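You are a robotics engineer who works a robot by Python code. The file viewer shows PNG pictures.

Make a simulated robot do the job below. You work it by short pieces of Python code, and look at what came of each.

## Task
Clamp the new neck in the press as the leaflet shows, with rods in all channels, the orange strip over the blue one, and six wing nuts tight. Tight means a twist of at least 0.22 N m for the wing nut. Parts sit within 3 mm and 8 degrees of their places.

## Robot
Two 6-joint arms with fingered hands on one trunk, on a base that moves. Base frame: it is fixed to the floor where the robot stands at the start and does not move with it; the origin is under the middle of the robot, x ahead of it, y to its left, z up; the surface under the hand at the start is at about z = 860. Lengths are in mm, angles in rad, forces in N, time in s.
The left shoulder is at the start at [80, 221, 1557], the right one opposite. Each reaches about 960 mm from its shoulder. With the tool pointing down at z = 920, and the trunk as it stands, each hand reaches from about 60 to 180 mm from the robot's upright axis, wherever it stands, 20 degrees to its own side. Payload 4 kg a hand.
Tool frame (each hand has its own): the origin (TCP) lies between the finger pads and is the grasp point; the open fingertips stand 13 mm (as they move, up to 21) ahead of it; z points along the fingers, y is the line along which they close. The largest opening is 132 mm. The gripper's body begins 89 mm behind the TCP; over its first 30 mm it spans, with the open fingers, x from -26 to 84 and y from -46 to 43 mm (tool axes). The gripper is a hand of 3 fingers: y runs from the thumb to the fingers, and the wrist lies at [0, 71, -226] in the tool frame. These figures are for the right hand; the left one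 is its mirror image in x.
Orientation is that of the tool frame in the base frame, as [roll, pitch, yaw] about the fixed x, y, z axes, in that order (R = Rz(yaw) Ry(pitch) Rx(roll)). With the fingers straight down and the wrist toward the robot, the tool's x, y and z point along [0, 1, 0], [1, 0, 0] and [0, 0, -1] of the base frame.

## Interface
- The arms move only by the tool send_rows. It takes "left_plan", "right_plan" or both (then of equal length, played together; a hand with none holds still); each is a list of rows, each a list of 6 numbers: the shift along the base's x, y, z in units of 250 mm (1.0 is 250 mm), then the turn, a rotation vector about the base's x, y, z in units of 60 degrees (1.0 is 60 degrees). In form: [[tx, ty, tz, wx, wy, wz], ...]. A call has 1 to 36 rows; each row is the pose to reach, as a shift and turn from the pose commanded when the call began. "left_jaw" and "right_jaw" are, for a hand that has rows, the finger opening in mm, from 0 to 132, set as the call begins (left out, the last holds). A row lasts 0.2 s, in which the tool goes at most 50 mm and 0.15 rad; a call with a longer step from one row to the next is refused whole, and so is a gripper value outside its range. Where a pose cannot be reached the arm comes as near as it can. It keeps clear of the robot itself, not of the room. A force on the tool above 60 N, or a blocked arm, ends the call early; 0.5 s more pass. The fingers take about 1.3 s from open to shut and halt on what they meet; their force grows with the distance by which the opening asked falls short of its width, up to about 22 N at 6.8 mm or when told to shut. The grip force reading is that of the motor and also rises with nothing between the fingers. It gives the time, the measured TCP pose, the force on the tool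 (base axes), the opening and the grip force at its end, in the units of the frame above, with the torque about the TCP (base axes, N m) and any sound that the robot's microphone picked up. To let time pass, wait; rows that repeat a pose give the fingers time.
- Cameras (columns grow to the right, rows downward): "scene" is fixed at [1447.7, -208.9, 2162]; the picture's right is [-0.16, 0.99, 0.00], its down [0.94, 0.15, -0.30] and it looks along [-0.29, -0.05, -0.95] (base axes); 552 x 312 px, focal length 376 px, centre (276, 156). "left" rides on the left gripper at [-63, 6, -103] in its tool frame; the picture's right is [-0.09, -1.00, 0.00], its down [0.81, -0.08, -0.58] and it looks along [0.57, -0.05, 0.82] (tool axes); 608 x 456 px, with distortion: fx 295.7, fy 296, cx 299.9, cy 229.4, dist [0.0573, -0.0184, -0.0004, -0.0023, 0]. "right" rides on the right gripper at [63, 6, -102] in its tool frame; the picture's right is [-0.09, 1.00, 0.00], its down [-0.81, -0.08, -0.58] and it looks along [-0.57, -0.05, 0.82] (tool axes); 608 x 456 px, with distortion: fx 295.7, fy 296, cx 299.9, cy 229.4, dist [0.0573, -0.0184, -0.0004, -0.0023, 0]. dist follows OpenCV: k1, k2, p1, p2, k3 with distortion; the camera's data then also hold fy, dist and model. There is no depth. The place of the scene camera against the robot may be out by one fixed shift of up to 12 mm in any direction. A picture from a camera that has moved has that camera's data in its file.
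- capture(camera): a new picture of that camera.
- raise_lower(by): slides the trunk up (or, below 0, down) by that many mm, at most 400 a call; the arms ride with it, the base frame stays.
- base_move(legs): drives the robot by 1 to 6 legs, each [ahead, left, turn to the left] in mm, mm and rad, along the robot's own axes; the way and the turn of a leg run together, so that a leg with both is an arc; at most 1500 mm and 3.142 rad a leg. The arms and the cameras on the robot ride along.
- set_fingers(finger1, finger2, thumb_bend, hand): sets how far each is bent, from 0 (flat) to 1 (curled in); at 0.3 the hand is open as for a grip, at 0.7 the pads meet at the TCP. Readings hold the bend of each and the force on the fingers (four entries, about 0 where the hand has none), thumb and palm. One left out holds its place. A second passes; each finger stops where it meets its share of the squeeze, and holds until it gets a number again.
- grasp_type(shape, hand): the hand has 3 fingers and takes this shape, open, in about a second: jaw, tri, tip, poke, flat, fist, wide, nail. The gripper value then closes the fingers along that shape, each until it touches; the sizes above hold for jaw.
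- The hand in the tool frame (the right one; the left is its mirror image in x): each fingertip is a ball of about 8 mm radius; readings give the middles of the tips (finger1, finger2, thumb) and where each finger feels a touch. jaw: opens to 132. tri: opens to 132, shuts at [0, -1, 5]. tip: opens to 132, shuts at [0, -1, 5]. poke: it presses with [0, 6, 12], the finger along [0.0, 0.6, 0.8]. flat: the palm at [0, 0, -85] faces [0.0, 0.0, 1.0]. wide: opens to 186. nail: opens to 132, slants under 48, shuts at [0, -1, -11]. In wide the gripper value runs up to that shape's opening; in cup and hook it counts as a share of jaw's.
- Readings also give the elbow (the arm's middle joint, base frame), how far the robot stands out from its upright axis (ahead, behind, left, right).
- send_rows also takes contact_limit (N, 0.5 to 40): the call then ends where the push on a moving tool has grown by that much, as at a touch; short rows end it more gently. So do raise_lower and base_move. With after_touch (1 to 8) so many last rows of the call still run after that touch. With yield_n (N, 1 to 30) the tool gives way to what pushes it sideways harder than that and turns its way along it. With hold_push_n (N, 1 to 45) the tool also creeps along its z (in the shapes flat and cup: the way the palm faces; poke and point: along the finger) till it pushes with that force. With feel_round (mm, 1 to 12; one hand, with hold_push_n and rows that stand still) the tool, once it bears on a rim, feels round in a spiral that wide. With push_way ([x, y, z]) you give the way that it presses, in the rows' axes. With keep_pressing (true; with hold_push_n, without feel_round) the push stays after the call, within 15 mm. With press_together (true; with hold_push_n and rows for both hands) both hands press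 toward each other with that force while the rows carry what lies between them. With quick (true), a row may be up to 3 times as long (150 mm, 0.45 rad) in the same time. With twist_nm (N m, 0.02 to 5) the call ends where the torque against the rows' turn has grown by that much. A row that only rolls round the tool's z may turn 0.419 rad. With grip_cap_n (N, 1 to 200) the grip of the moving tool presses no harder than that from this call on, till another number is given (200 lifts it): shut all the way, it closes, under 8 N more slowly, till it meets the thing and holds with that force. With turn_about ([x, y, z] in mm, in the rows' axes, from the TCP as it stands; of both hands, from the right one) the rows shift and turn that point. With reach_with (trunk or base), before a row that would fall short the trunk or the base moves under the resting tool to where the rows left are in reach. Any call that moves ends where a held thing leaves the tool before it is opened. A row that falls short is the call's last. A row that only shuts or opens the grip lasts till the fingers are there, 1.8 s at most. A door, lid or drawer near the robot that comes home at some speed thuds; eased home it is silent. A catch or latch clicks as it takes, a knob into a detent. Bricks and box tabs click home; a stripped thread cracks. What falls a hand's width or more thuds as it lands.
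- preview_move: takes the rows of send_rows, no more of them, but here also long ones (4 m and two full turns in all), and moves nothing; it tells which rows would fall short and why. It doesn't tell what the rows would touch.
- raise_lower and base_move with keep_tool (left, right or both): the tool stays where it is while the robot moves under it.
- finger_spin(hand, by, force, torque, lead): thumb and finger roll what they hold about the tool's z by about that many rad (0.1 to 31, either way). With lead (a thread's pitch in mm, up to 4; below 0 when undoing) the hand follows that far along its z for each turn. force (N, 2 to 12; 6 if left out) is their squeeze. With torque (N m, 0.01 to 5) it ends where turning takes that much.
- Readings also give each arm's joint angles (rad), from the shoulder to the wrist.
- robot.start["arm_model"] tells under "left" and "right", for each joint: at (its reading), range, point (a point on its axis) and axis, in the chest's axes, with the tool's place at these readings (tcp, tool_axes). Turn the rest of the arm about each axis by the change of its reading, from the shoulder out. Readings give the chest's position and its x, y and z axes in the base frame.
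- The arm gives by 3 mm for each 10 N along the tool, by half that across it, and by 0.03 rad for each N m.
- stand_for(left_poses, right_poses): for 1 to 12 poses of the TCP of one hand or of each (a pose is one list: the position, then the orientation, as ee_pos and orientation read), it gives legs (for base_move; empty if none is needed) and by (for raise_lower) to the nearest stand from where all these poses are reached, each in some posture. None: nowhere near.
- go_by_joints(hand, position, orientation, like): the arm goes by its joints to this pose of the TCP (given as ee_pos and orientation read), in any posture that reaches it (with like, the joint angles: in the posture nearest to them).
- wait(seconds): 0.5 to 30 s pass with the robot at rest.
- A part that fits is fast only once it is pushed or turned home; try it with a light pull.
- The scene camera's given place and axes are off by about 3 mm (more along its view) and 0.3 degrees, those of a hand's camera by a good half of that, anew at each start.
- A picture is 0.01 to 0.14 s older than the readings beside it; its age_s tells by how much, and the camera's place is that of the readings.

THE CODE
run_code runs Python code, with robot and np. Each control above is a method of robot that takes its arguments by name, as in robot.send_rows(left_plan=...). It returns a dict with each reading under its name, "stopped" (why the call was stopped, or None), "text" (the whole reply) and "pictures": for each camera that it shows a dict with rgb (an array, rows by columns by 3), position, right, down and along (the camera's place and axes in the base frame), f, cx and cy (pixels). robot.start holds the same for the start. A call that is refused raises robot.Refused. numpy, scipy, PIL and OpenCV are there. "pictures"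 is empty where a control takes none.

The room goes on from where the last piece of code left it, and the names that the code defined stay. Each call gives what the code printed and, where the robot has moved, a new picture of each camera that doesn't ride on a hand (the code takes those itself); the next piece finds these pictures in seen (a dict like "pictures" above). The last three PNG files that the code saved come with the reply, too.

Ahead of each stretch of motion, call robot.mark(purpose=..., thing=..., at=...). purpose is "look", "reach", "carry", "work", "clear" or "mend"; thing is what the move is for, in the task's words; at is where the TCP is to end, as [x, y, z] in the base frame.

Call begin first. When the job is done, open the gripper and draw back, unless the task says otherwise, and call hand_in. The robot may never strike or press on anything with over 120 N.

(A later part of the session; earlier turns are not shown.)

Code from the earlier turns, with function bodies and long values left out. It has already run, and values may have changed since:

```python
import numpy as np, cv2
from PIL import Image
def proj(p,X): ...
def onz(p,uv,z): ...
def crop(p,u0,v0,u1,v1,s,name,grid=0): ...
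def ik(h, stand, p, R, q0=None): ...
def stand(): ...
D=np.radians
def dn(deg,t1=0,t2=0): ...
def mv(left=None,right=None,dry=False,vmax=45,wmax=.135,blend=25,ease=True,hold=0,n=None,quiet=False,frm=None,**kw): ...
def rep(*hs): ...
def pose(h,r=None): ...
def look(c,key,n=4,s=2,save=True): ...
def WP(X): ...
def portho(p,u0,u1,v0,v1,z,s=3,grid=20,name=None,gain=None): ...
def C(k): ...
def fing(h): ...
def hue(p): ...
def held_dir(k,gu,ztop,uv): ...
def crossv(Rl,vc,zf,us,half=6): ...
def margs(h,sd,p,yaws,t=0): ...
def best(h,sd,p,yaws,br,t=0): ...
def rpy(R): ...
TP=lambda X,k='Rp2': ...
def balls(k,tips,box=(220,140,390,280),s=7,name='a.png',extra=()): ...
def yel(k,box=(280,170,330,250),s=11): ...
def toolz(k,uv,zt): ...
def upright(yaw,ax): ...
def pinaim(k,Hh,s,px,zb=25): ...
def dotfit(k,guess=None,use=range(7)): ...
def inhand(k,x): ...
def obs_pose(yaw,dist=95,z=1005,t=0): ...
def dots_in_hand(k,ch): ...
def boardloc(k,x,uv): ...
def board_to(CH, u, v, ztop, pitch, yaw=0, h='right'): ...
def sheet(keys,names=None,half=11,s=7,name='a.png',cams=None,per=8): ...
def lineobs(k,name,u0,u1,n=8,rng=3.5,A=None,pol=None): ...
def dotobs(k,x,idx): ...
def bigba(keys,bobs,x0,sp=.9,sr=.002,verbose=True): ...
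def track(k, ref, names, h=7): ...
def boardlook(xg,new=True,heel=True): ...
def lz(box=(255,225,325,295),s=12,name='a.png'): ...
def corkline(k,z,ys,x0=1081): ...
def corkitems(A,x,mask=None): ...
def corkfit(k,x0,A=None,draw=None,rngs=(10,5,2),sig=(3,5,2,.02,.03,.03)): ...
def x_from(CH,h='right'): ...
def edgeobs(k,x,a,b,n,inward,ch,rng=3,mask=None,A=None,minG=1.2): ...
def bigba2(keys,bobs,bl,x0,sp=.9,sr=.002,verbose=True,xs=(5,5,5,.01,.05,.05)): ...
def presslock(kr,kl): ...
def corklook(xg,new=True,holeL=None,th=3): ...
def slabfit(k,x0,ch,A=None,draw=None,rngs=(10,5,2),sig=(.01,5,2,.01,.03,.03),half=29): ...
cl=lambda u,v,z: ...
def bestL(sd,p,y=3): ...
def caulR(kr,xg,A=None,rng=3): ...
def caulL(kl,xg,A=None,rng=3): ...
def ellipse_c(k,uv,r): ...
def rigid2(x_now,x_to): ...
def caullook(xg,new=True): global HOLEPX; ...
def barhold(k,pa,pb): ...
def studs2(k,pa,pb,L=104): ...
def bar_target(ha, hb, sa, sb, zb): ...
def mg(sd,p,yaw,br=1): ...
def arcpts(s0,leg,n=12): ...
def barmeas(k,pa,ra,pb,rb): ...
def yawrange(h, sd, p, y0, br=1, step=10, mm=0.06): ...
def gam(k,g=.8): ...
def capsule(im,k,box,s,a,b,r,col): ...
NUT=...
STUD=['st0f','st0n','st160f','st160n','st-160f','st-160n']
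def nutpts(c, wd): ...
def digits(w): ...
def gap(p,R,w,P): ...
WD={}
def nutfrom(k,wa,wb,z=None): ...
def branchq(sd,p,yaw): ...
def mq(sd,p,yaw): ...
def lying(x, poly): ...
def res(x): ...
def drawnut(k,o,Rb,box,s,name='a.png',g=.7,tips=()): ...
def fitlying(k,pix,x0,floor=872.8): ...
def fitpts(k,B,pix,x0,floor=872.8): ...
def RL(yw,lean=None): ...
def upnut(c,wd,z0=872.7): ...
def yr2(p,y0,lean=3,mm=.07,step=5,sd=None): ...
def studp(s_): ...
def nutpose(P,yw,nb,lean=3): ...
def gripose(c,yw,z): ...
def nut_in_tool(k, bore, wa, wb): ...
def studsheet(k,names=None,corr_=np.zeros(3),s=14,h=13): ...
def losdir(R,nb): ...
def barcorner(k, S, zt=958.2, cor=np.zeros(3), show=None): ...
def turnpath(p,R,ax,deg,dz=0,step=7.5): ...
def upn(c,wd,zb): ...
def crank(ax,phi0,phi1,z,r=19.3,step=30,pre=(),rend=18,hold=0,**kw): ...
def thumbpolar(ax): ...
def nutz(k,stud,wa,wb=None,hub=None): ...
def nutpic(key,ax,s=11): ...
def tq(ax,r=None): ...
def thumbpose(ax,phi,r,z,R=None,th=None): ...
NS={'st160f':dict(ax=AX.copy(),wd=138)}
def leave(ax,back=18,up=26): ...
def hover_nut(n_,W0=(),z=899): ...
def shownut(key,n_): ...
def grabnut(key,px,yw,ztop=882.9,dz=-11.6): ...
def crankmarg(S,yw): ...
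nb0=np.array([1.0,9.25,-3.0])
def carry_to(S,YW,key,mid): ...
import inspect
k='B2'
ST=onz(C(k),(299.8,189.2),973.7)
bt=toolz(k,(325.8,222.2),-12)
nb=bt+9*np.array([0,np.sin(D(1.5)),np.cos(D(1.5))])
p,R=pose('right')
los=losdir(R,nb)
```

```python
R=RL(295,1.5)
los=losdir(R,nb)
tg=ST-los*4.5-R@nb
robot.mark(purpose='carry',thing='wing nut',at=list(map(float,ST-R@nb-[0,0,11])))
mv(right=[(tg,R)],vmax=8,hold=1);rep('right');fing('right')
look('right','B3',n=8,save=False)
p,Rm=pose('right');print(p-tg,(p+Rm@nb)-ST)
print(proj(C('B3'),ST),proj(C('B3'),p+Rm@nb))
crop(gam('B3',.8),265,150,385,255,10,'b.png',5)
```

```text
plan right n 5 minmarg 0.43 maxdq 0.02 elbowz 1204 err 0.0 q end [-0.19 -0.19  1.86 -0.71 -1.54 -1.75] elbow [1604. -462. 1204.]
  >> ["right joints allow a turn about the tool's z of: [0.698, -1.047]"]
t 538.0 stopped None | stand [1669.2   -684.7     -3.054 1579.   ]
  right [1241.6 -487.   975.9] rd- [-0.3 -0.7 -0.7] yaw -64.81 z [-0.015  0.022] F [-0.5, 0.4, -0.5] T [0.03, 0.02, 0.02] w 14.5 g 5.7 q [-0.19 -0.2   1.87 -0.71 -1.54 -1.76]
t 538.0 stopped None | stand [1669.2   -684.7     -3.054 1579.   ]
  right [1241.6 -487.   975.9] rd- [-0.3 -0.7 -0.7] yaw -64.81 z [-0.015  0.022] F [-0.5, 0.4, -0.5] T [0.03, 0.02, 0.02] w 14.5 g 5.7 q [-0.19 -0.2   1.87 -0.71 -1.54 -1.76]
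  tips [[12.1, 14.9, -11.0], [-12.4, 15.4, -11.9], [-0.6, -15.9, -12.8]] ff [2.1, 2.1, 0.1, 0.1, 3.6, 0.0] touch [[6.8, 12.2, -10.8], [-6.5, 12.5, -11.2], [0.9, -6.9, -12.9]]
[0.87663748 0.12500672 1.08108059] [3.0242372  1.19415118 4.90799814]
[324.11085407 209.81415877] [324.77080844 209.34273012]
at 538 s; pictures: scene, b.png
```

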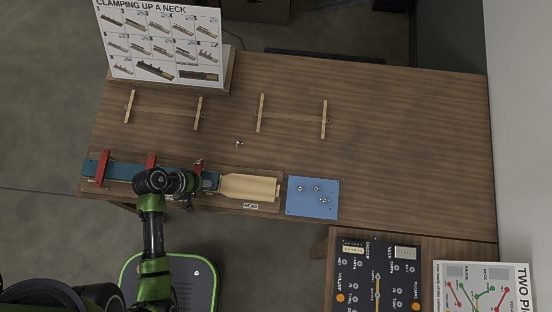

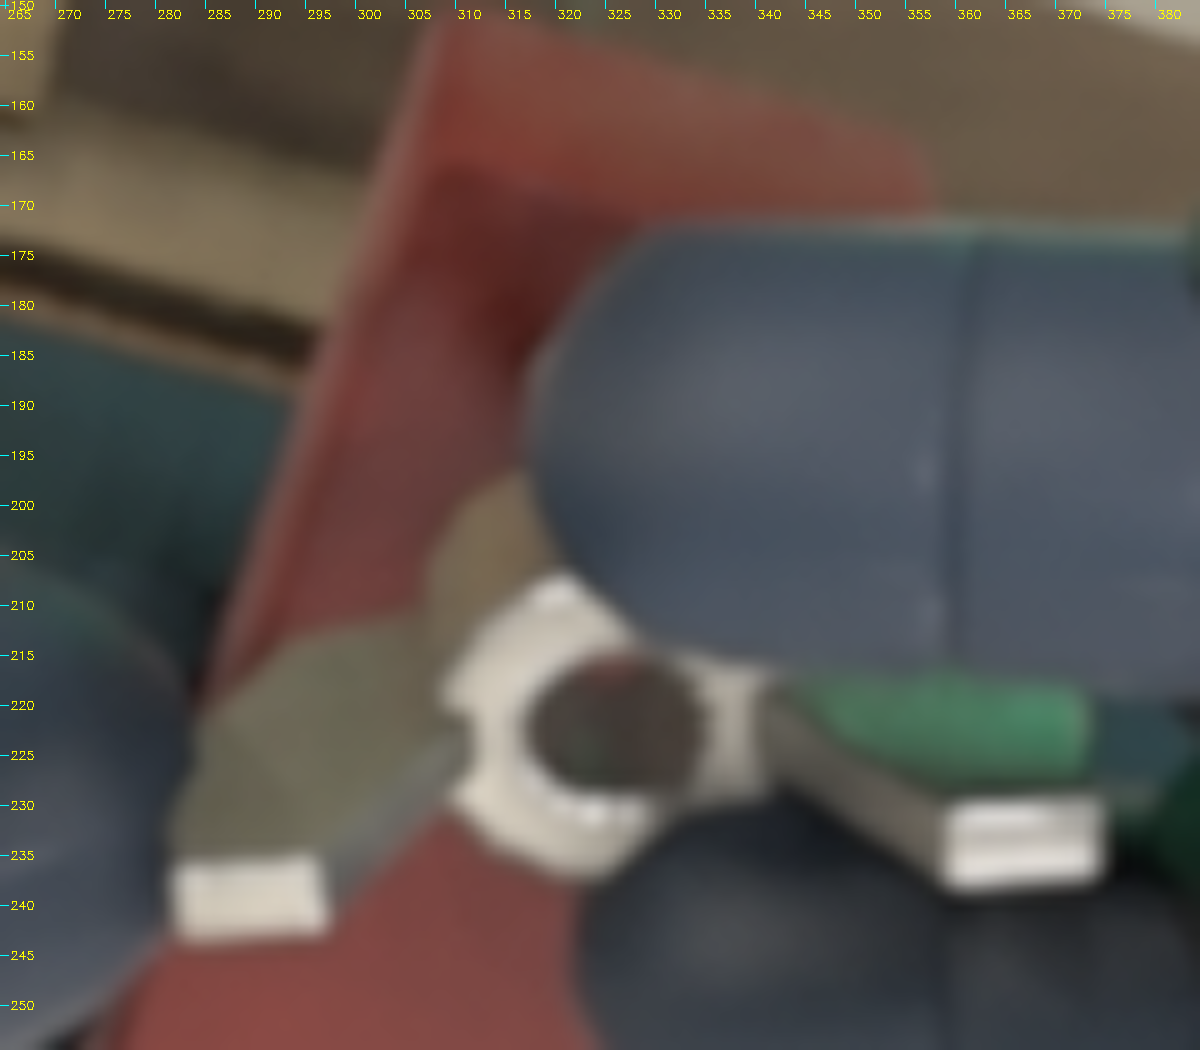

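```python
for kk,pts in [('B2',[(281.3,151),(265.8,205),(333,166)]),('B3',[(308,151),(284,219),(358,171)])]:
    print([np.round(WP(onz(C(kk),q,958.7)),1) for q in pts])
```

```text
[array([172. ,  60. , 958.7]), array([172.3,  29.4, 958.7]), array([146.5,  60.3, 958.7])]
[array([172.2,  67.6, 958.7]), array([172.9,  32. , 958.7]), array([149. ,  65.6, 958.7])]
at 538 s; pictures: none, as the robot has not moved
```

```python
p,Rm=pose('right')
t0=ST-Rm@nb
r=mv(right=[(t0+[0,0,0.6],Rm),(t0-[0,0,12.5],Rm)],vmax=1.6,blend=0.5,contact_limit=1.2,quiet=True);rep('right');fing('right')
p,Rm=pose('right');print('base',p+Rm@nb-ST)
look('right','B4',n=8,save=False)
crop(gam('B4',.8),265,150,385,255,10,'b.png',5)
```

```text
>> ["right joints allow a turn about the tool's z of: [0.698, -1.047]", "stopped in row 6 (right hand): the force on the tool changed by as much as was asked; the commanded pose now lies on the row's line, as far along as the tool got"]
t 539.6 stopped stopped in row 6 (right hand): the force on the tool changed by as much as was asked; the commanded pose now lies on the row's line, as far along as the tool got | stand [1669.    -684.7     -3.054 1579.   ]
  right [1239.4 -487.6  972.8] rd- [-0.6  0.2  0.2] yaw -64.79 z [-0.014  0.022] F [1.6, 0.8, 0.0] T [-0.01, -0.02, 0.02] w 14.6 g 5.3 q [-0.19 -0.19  1.86 -0.71 -1.53 -1.75]
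  tips [[12.1, 14.9, -11.0], [-12.4, 15.4, -11.9], [-0.6, -15.9, -12.8]] ff [3.5, 2.9, 0.1, 0.1, 3.5, 0.0] touch [[5.0, 11.3, -9.0], [-6.6, 11.5, -9.7], [0.0, -6.7, -13.1]]
base [0.74782973 0.52464767 1.84767484]
at 540 s; pictures: scene, b.png
```

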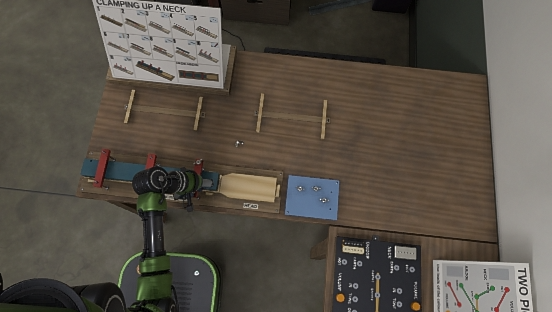

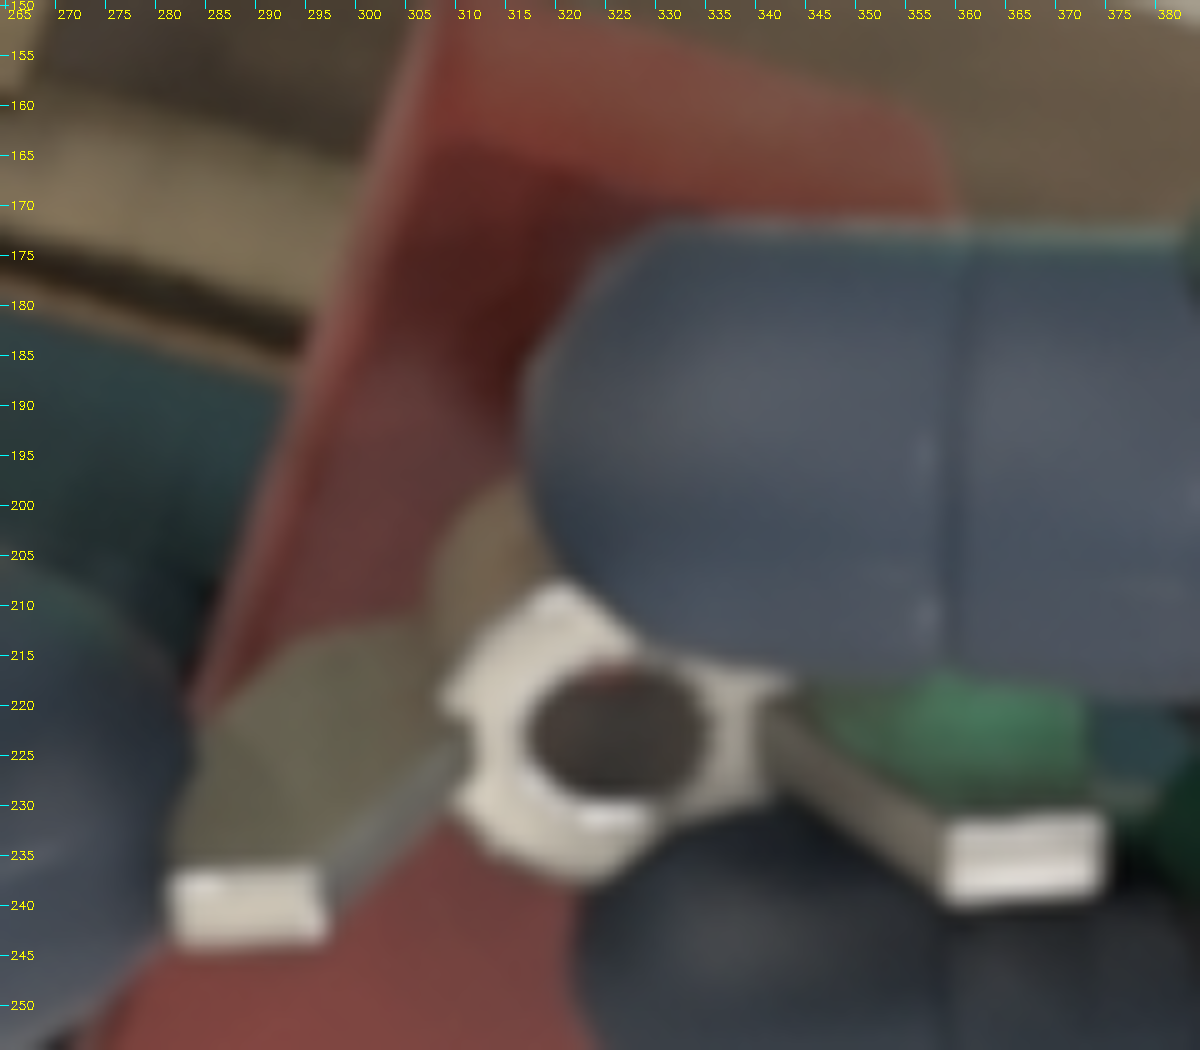

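```python
p,Rm=pose('right')
t0=p+[0.65,0.15,-0.3]
r=mv(right=[(t0,Rm),(t0-[0,0,13.0],Rm)],vmax=1.6,blend=0.3,contact_limit=2.0,quiet=True);rep('right');fing('right')
p,Rm=pose('right');print('base',p+Rm@nb-ST)
look('right','B5',n=8,save=False)
crop(gam('B5',.8),265,150,385,255,10,'b.png',5)
```

```text
>> ["right joints allow a turn about the tool's z of: [0.698, -1.047]", "stopped in row 4 (right hand): the force on the tool changed by as much as was asked; the commanded pose now lies on the row's line, as far along as the tool got"]
t 540.9 stopped stopped in row 4 (right hand): the force on the tool changed by as much as was asked; the commanded pose now lies on the row's line, as far along as the tool got | stand [1669.4   -684.7     -3.054 1579.   ]
  right [1239.6 -487.8  972. ] rd- [-0.1  0.4  0.1] yaw -64.78 z [-0.015  0.022] F [1.4, 0.6, 0.5] T [0.04, 0.03, 0.03] w 14.2 g 5.7 q [-0.19 -0.19  1.85 -0.71 -1.53 -1.75]
  tips [[12.1, 14.9, -11.0], [-12.4, 15.4, -11.9], [0.0, -14.0, -13.4]] ff [4.1, 3.5, 0.1, 0.0, 4.0, 0.1] touch [[6.0, 10.6, -7.3], [-6.3, 12.5, -9.6], [0.4, -7.4, -14.6]]
base [0.97272418 0.34689429 0.99274817]
at 541 s; pictures: scene, b.png
```

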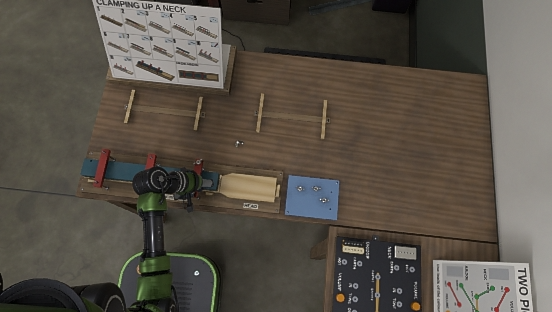

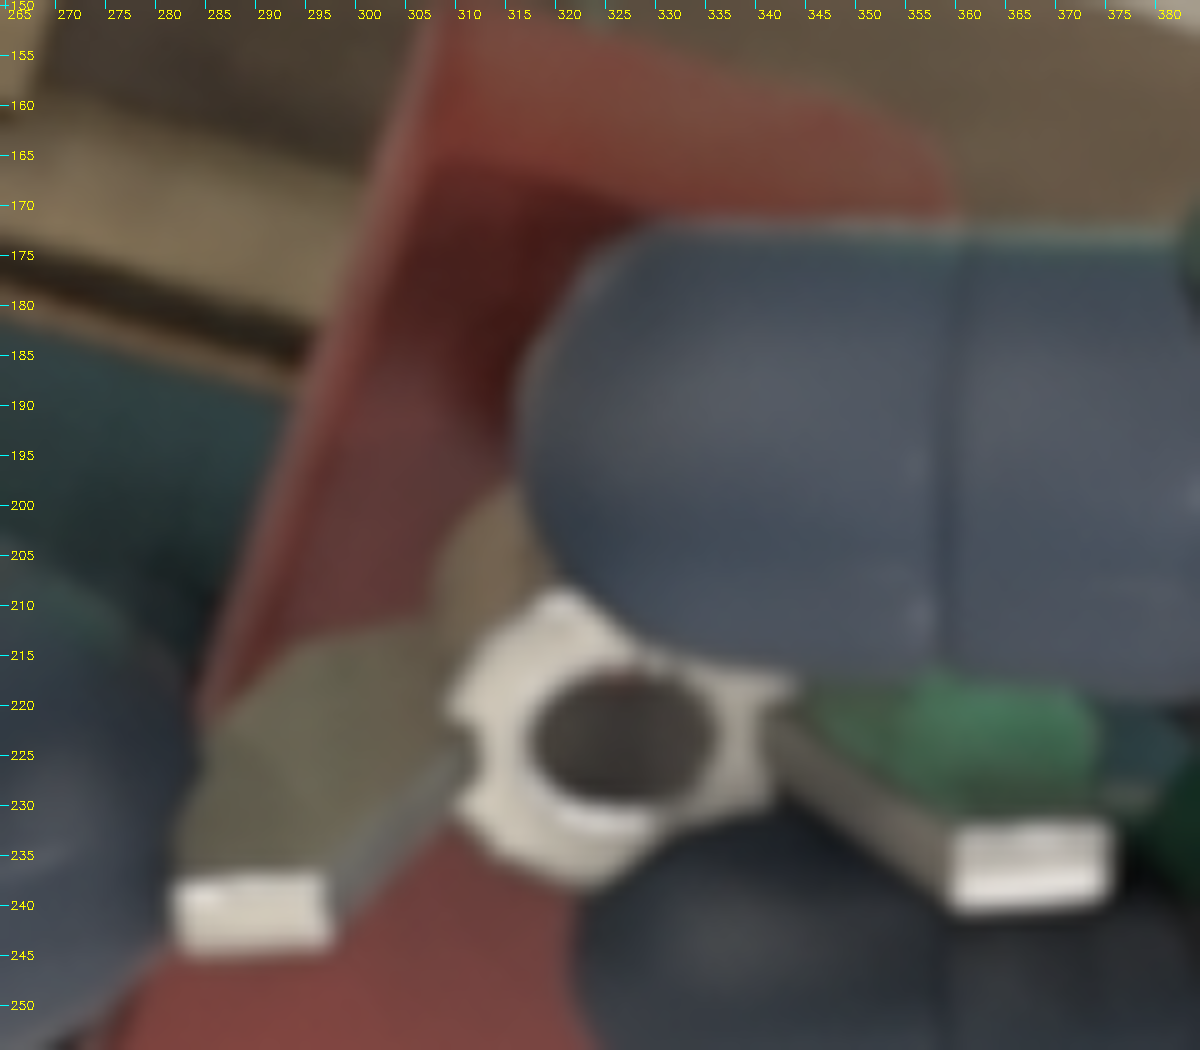

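```python
ims=[portho(C(kk),130,200,20,110,958.7,s=6,grid=10,gain=.7) for kk in ['B2','B3','B5']]
Image.fromarray(np.hstack(ims)).save('a.png')
print(WP(ST))
i=[crop(gam(kk,.6),300,195,350,245,8,None,5) for kk in ['B3','B4','B5']]
Image.fromarray(np.hstack(i)).save('b.png')
```

```text
[159.94187412  51.38449735 973.7       ]
at 541 s; pictures: a.png, b.png
```

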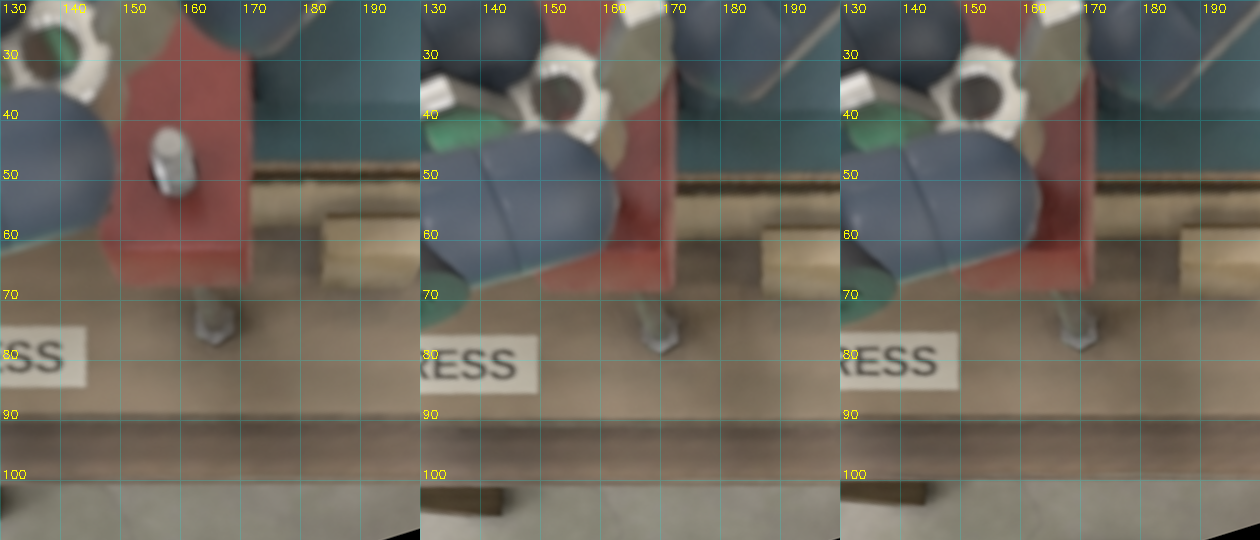

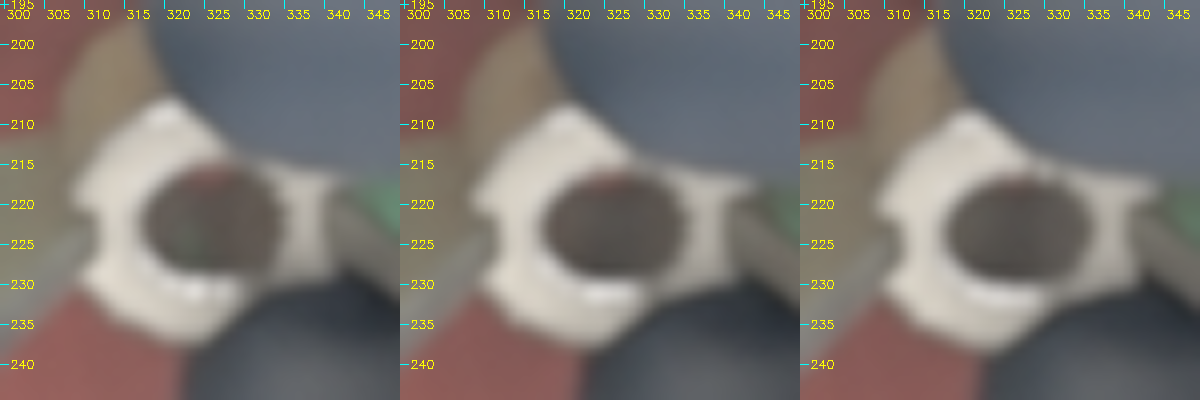

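```python
p,Rm=pose('right')
t0=p+[1.2,0.4,0.1]
r=mv(right=[(t0,Rm)],n=2,hold=3,quiet=True);rep('right');fing('right')
p,Rm=pose('right');print('base',p+Rm@nb-ST)
look('right','B6',n=8,save=False)
crop(gam('B6',.8),265,150,385,255,10,'b.png',5)
```

```text
>> ["right joints allow a turn about the tool's z of: [0.698, -1.047]"]
t 542.0 stopped None | stand [1669.2   -684.7     -3.054 1579.   ]
  right [1240.  -487.8  972.9] rd- [-0.7 -0.4 -1.1] yaw -64.77 z [-0.015  0.023] F [1.2, 0.3, 0.1] T [0.02, 0.01, -0.02] w 14.0 g 6.2 q [-0.19 -0.2   1.86 -0.71 -1.53 -1.75]
  tips [[12.1, 14.9, -11.0], [-12.4, 15.4, -11.9], [0.0, -14.0, -13.4]] ff [3.0, 2.8, 0.0, 0.0, 4.0, 0.1] touch [[5.8, 12.3, -10.6], [-5.8, 12.7, -9.9], [0.0, -6.6, -13.0]]
base [1.38550579 0.3583794  1.90473185]
at 542 s; pictures: scene, b.png
```

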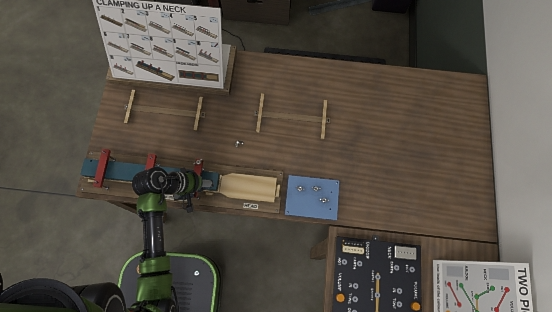

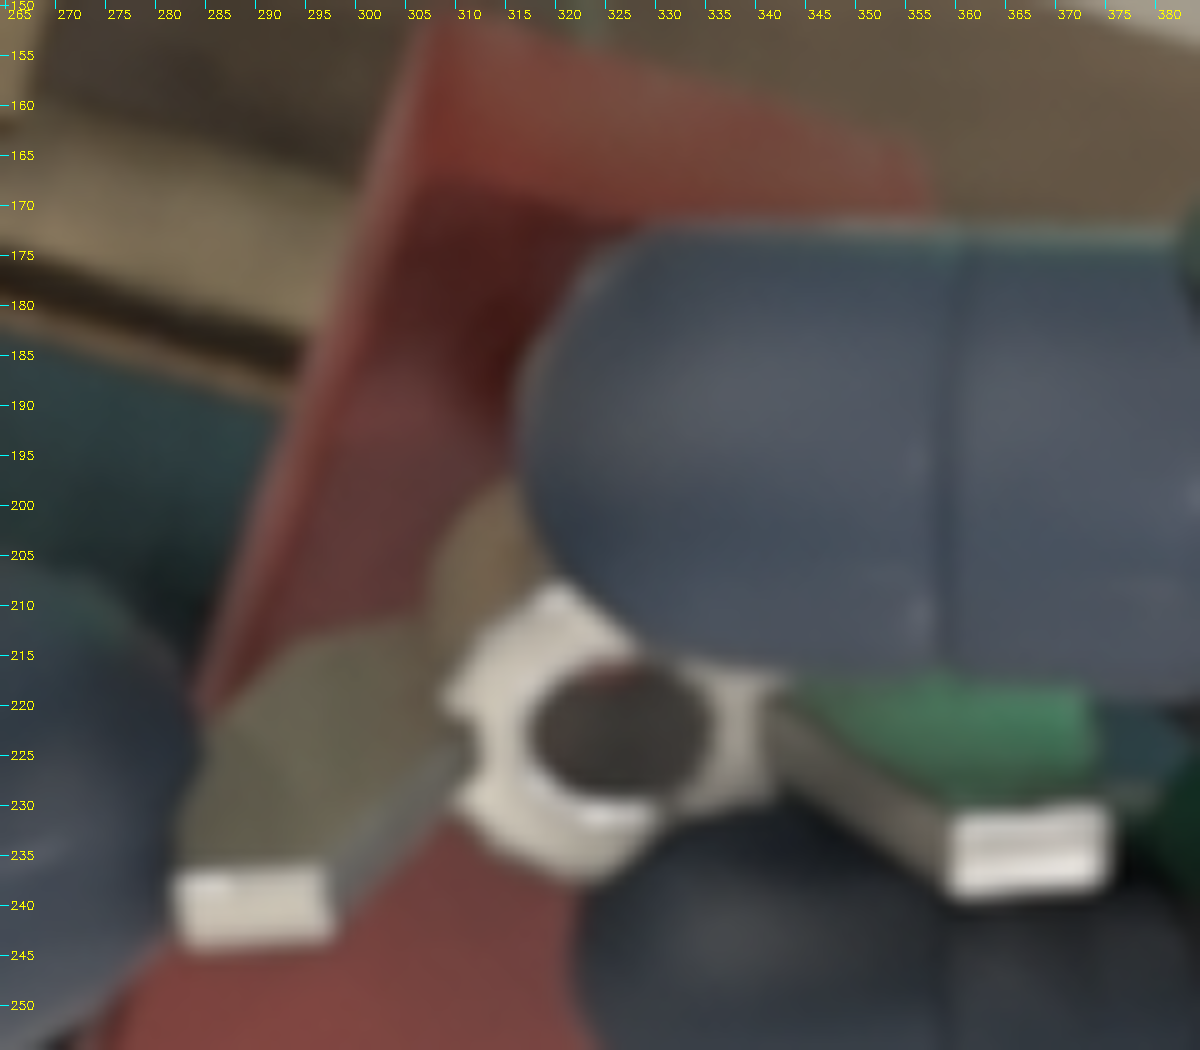

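```python
p,Rm=pose('right')
t0=p+[1.3,0.2,-0.8]
r=mv(right=[(t0,Rm),(t0-[0,0,13.0],Rm)],vmax=1.4,blend=0.3,contact_limit=2.0,quiet=True);rep('right');fing('right')
p,Rm=pose('right');print('base',p+Rm@nb-ST)
look('right','B7',n=8,save=False)
crop(gam('B7',.8),265,150,385,255,10,'b.png',5)
```

```text
>> ["right joints allow a turn about the tool's z of: [0.698, -1.047]", "stopped in row 10 (right hand): the force on the tool changed by as much as was asked; the commanded pose now lies on the row's line, as far along as the tool got"]
t 544.5 stopped stopped in row 10 (right hand): the force on the tool changed by as much as was asked; the commanded pose now lies on the row's line, as far along as the tool got | stand [1667.6   -686.      -3.054 1577.   ]
  right [1239.9 -487.8  962.2] rd- [-1.1 -0.6  0.2] yaw -64.89 z [-0.015  0.022] F [-1.5, -1.4, 0.6] T [-0.02, 0.01, -0.02] w 14.1 g 4.8 q [-0.19 -0.2   1.83 -0.71 -1.51 -1.73]
  tips [[11.7, 14.5, -11.4], [-12.1, 16.3, -11.2], [0.1, -15.6, -12.8]] ff [4.0, 6.5, 0.0, 0.0, 2.8, 0.0] touch [[5.4, 11.1, -8.6], [-6.2, 12.5, -6.9], [-0.8, -6.7, -12.7]]
base [ 1.25848375  0.32514399 -8.80795364]
at 545 s; pictures: scene, b.png
```

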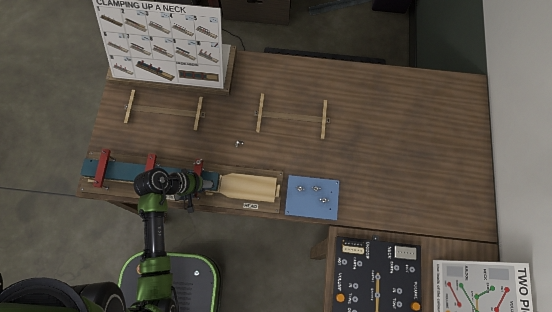

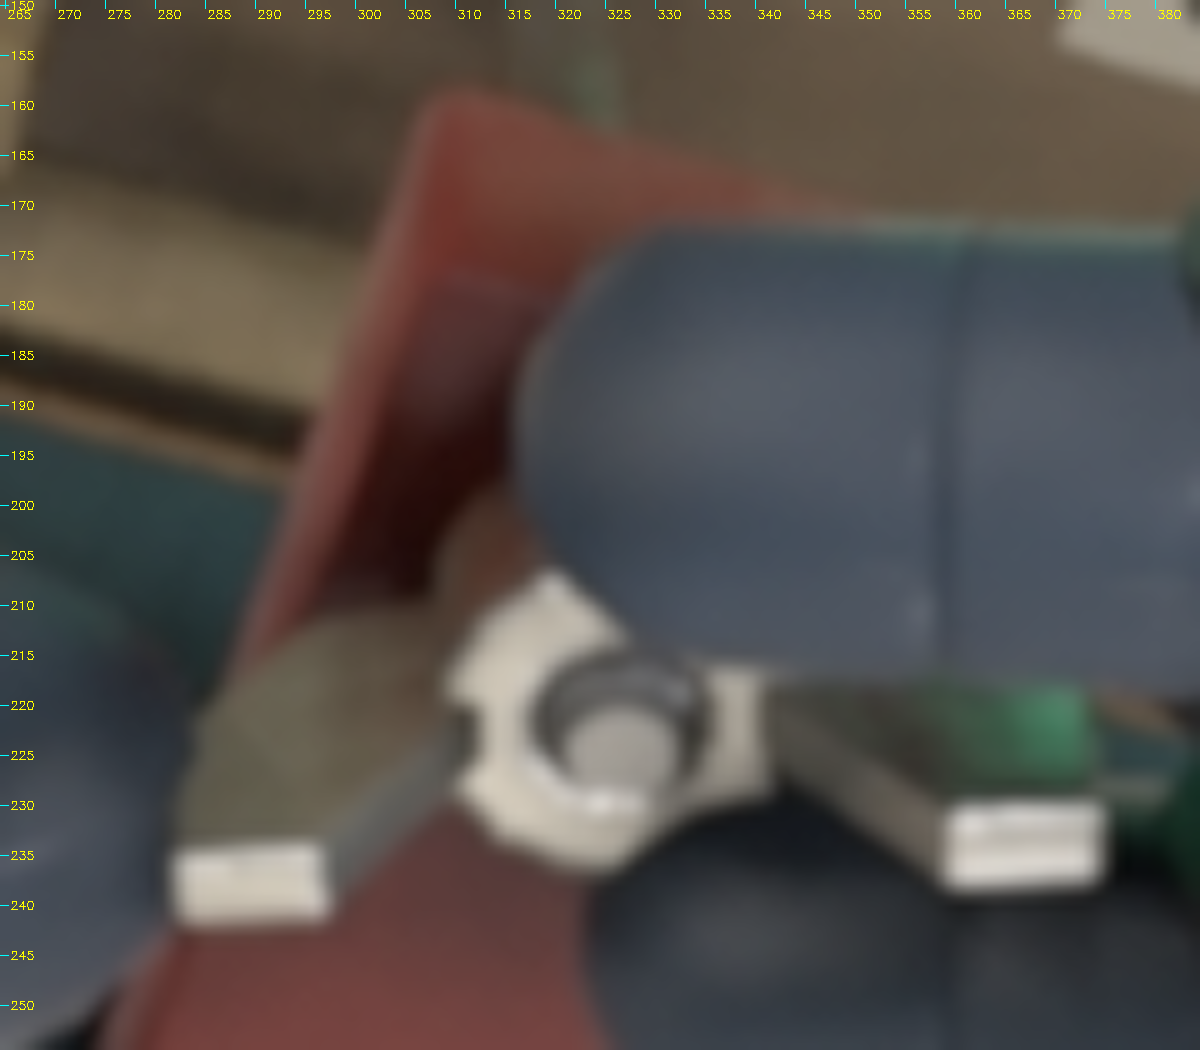

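```python
AX=onz(C('B7'),(326.4,224.5),973.7);print(AX,ST)
p,Rm=pose('right')
Rc=dn(295)
robot.mark(purpose='work',thing='wing nut',at=list(map(float,thumbpose(AX,195,17,975.5,Rc)[0])))
mv(right=[(p+[0,0,22],Rm)],right_jaw=30,grip_cap_n=200,pre=1,vmax=14,quiet=True);rep('right')
mv(right=[thumbpose(AX,195,18,992,Rc)],right_jaw=90,hold=1,quiet=True);rep('right');fing('right')
nutpic('B8',AX)
```

```text
[1244.24921023 -496.90938601  973.7       ] [1243.94336576 -496.58806385  973.7       ]
  >> ["right joints allow a turn about the tool's z of: [0.698, -1.047]"]
t 546.6 stopped None | stand [1669.9   -684.9     -3.054 1576.8  ]
  right [1241.4 -486.2  985.2] rd- [-0.7 -0.3 -0.2] yaw -64.77 z [-0.016  0.022] F [-0.2, -0.2, 0.4] T [0.03, 0.0, 0.0] w 29.7 g 0.0 q [-0.19 -0.2   1.9  -0.71 -1.56 -1.78]
  >> ["right joints allow a turn about the tool's z of: [0.349, -1.222]"]
t 547.8 stopped None | stand [1669.8   -685.2     -3.054 1576.8  ]
  right [1251.6 -553.1  995.1] rd- [-0.3  0.9 -0. ] yaw -65.19 z [0.006 0.007] F [0.5, 0.8, -0.3] T [0.0, -0.02, -0.01] w 89.6 g 0.0 q [-0.38 -0.15  1.89 -0.71 -1.73 -1.66]
  tips [[11.0, 52.7, 6.1], [-11.2, 52.3, 5.2], [0.4, -53.7, 3.9]] ff [0.0, 0.1, 0.1, 0.0, 0.1, 0.0] touch None
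[172.61934379 160.36522889]
at 548 s; pictures: scene, b.png
```

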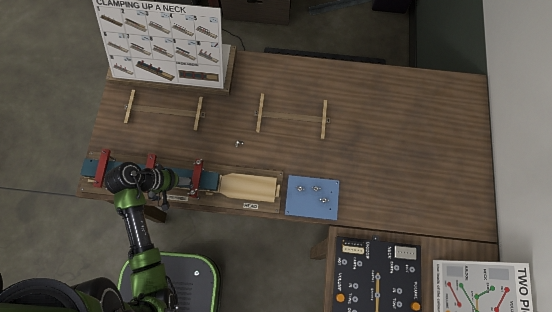

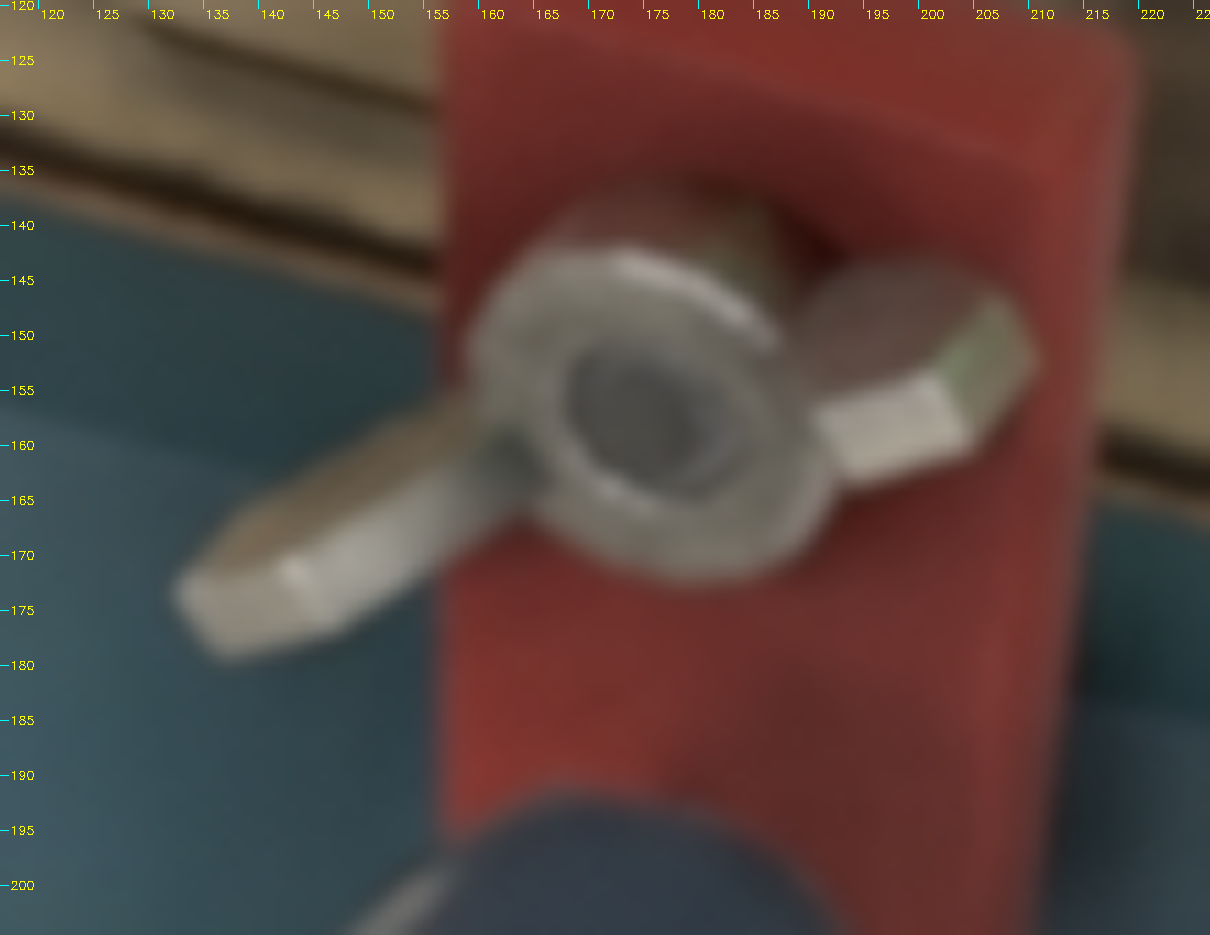

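```python
ax,bz,wd=nutz('B8',(174,157.7),(139,175),(197,159))
print(thumbpolar(ax),AX)
```

```text
B8 axis [1245.69 -497.34  973.7 ] base z 964.56 dir 125.9 [-1.9 -1.  -0.7 -1.8]
(np.float64(202.9), np.float64(17.7), np.float64(991.5)) [1244.24921023 -496.90938601  973.7       ]
at 548 s; pictures: none, as the robot has not moved
```

```python
AX=np.array([1245.3,-497.2,973.7]);RC=dn(295)
p,R=pose('right')
pre=[thumbpose(AX,200,17.5,983,R)[0],thumbpose(AX,195,17,975.8,R)[0]]
r=crank(AX,195,195-34*32,975.5,r=16.7,step=32,pre=pre,rend=16.7,contact_limit=7)
print(thumbpolar(AX),tq(AX))
nutpic('B9',AX)
```

```text
t 561.6 stopped None | stand [1669.4   -686.2     -3.054 1578.3  ]
  right [1251.6 -551.5  981.6] rd- [ 0.1  0.5 -0.9] yaw -65.08 z [0.008 0.002] F [1.1, -5.9, -0.4] T [-0.09, -0.03, 0.07] w 89.8 g 0.1 q [-0.37 -0.15  1.85 -0.7  -1.69 -1.64]
  tips [[11.0, 52.7, 6.1], [-11.2, 52.3, 5.2], [-0.2, -52.6, 5.8]] ff [0.0, 0.1, 0.0, 0.0, 4.5, 0.0] touch [None, None, [5.5, -60.4, 6.1]]
(np.float64(202.6), np.float64(17.4), np.float64(975.7)) 0.093
[165.4265668  172.53746337]
at 562 s; pictures: scene, b.png
```

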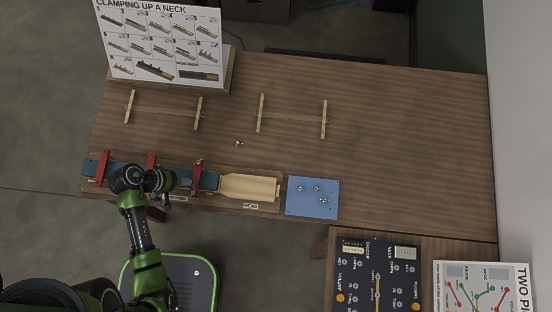

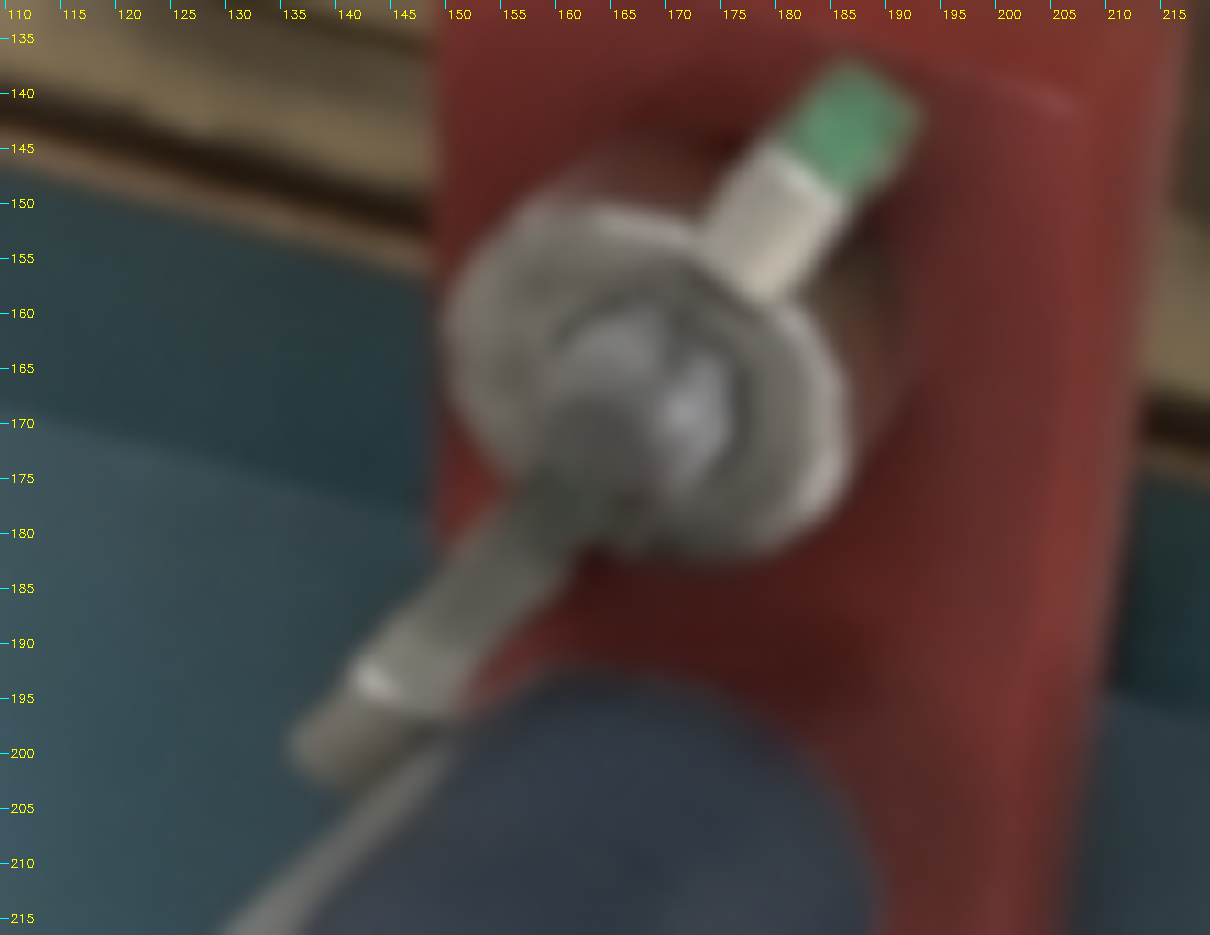

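```python
ax,bz,wd=nutz('B9',(163.7,172.5),(143,199),(180,151.5),(168.5,166.5))
print(r['text'])
```

```text
B9 axis [1245.09 -496.57  973.7 ] base z 959.08 dir 155.3 [ 0.3 -1.1 -1.   0.7  0.3  0.4]
clock: 561.6
left_ee_pos: [1374.0, -1113.3, 1192.3]
left_orientation: [-3.14, 0.011, -3.052]
left_force: [0.5, -0.5, 0.8]
left_torque: [0.05, 0.02, -0.02]
left_width: 69.0
left_finger_force: 0.0
left_shape: jaw
left_bend: [0.49, 0.49, 0.49]
left_finger forces: [0.0, 0.0, 0.1, 0.1, 0.1, 0.0]
left_fingertips: [[-12.4, 42.5, 4.5], [12.2, 43.3, 5.0], [-0.2, -43.5, 3.9]]
left_joint angles: [0.401, -0.077, 0.0, 2.443, -0.7, -1.955, -2.382]
left_elbow: [1601.9, -917.3, 1201.7]
right_ee_pos: [1251.7, -551.0, 980.7]
right_orientation: [3.139, -0.008, 0.434]
right_force: [1.1, -5.9, -0.4]
right_torque: [-0.09, -0.03, 0.07]
right_width: 89.8
right_finger_force: 0.1
right_shape: nail
right_bend: [0.43, 0.43, 0.43]
right_finger forces: [0.0, 0.1, 0.0, 0.0, 4.5, 0.0]
right_fingertips: [[11.0, 52.7, 6.1], [-11.2, 52.3, 5.2], [-0.2, -52.6, 5.8]]
right_touch: [-, -, [5.5, -60.4, 6.1]]
right_joint angles: [-0.37, -0.152, 0.0, 1.85, -0.702, -1.688, -1.639]
right_elbow: [1587.9, -465.1, 1198.7]
right joints allow a turn about the tool's z of: [0.524, -1.222]
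trunk travel left (down, up): [-830.0, 10.0]
robot x, y, heading: [1667.2, -684.2, -3.054]
stands out: [447.0, 290.0, 476.0, 312.0]
chest position: [1669.4, -686.2, 1578.3]
chest axes: [[-0.9962, -0.0872, -0.0013], [0.0872, -0.9962, -0.0011], [-0.0012, -0.0012, 1.0]]
at 562 s; pictures: none, as the robot has not moved
```

```python
NS['st160n']=dict(ax=np.array([1245.1,-496.8,973.7]),wd=155)
print(NUT,WD)
W=hover_nut('A',leave(AX)+[(np.array([1200,-340,1000.]),RL(278))])
mv(right=W,right_jaw=27,hold=1,blend=25);fing('right')
shownut('A1','A')
```

```text
{'A': (1181.5, -64, np.float64(3.9155698529800276)), 'B': (1211.1, -71.2, np.float64(6.611610641077505)), 'C': (1146.5, -97.6, np.float64(3.181306897922539)), 'D': (1155, -152.4, np.float64(-4.845301736306865)), 'E': (np.float64(1196.8527143034748), np.float64(-129.93600590730244), np.float64(-1.2880532743021433)), 'F': (1196.9, -169.3, np.float64(87.40450820162764))} {'A': np.float64(93.91556985298003), 'B': np.float64(96.6116106410775), 'C': np.float64(93.18130689792254), 'D': np.float64(85.15469826369313), 'E': np.float64(88.71194672569786), 'F': np.float64(177.40450820162764)}
  plan right n 15 minmarg 0.28 maxdq 0.18 elbowz 1201 err 0.0 q end [ 0.8   0.42  0.86 -0.75 -0.83 -1.95] elbow [1428. -350. 1251.]
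  >> ["right joints allow a turn about the tool's z of: [0.698, -0.524]"]
t 566.1 stopped None | stand [1667.9   -683.9     -3.054 1577.7  ]
  right [1180.6  -50.8  897.5] rd- [0.  0.7 0.2] yaw -86.22 z [-0.01  0.09] F [0.0, -0.1, 0.0] T [0.02, 0.02, 0.0] w 26.8 g 0.0 q [ 0.8   0.42  0.86 -0.76 -0.82 -1.95]
  tips [[12.2, 21.7, -11.5], [-11.4, 20.8, -11.0], [0.0, -22.4, -11.7]] ff [0.1, 0.0, 0.0, 0.1, 0.0, 0.0] touch None
pred [333.  191.2]
at 566 s; pictures: scene, a.png
```

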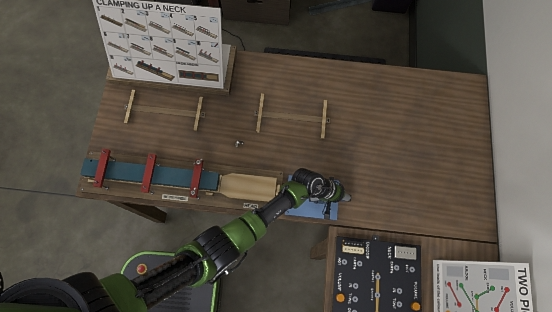

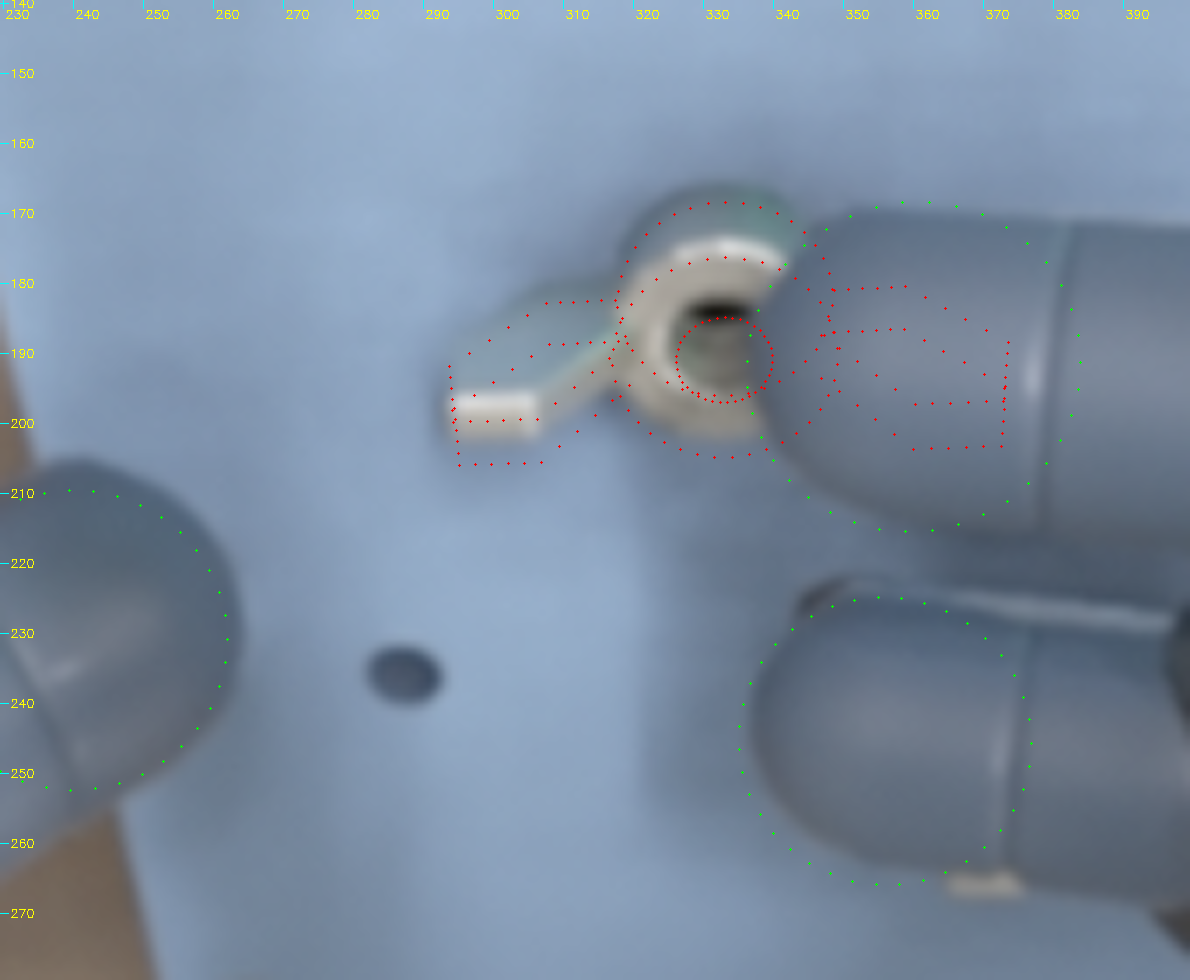

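```python
grabnut('A1',(332.6,188.5),WD['A']+180-0.5)
```

```text
nut [1182.8  -63.8  882.9]
  >> ["right joints allow a turn about the tool's z of: [0.349, -0.524]", "stopped in row 7 (right hand): the force on the tool changed by as much as was asked; the commanded pose now lies on the row's line, as far along as the tool got"]
t 568.3 stopped stopped in row 7 (right hand): the force on the tool changed by as much as was asked; the commanded pose now lies on the row's line, as far along as the tool got | stand [1667.9   -683.9     -3.054 1577.7  ]
  right [1182.4  -54.7  872.8] rd- [0.1 0.6 0.2] yaw -86.21 z [0.    0.089] F [0.1, 0.0, 1.6] T [-0.02, 0.01, -0.02] w 26.8 g 0.0 q [ 0.79  0.47  0.71 -0.84 -0.76 -1.84]
  tips [[12.2, 21.7, -11.5], [-11.4, 20.8, -11.0], [0.0, -22.4, -11.7]] ff [0.4, 0.3, 0.1, 0.0, 0.0, 0.0] touch [[12.0, 22.5, -2.7], [-11.6, 22.2, -2.4], None]
  >> ["right joints allow a turn about the tool's z of: [0.349, -0.524]"]
t 569.5 stopped None | stand [1667.8   -683.9     -3.054 1577.7  ]
  right [1182.5  -54.6  872.7] rd- [0.1 0.5 0.1] yaw -86.18 z [0.   0.09] F [-0.2, -0.5, 0.2] T [-0.02, 0.0, -0.01] w 16.6 g 4.9 q [ 0.79  0.47  0.71 -0.84 -0.76 -1.84]
  tips [[11.6, 15.9, -10.6], [-12.2, 15.7, -11.8], [-0.2, -16.5, -13.4]] ff [1.4, 1.2, 0.0, 0.0, 2.2, 0.0] touch [[5.3, 12.7, -11.2], [-5.4, 13.2, -10.6], [0.5, -8.6, -12.6]]
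at 570 s; pictures: scene, a.png
```

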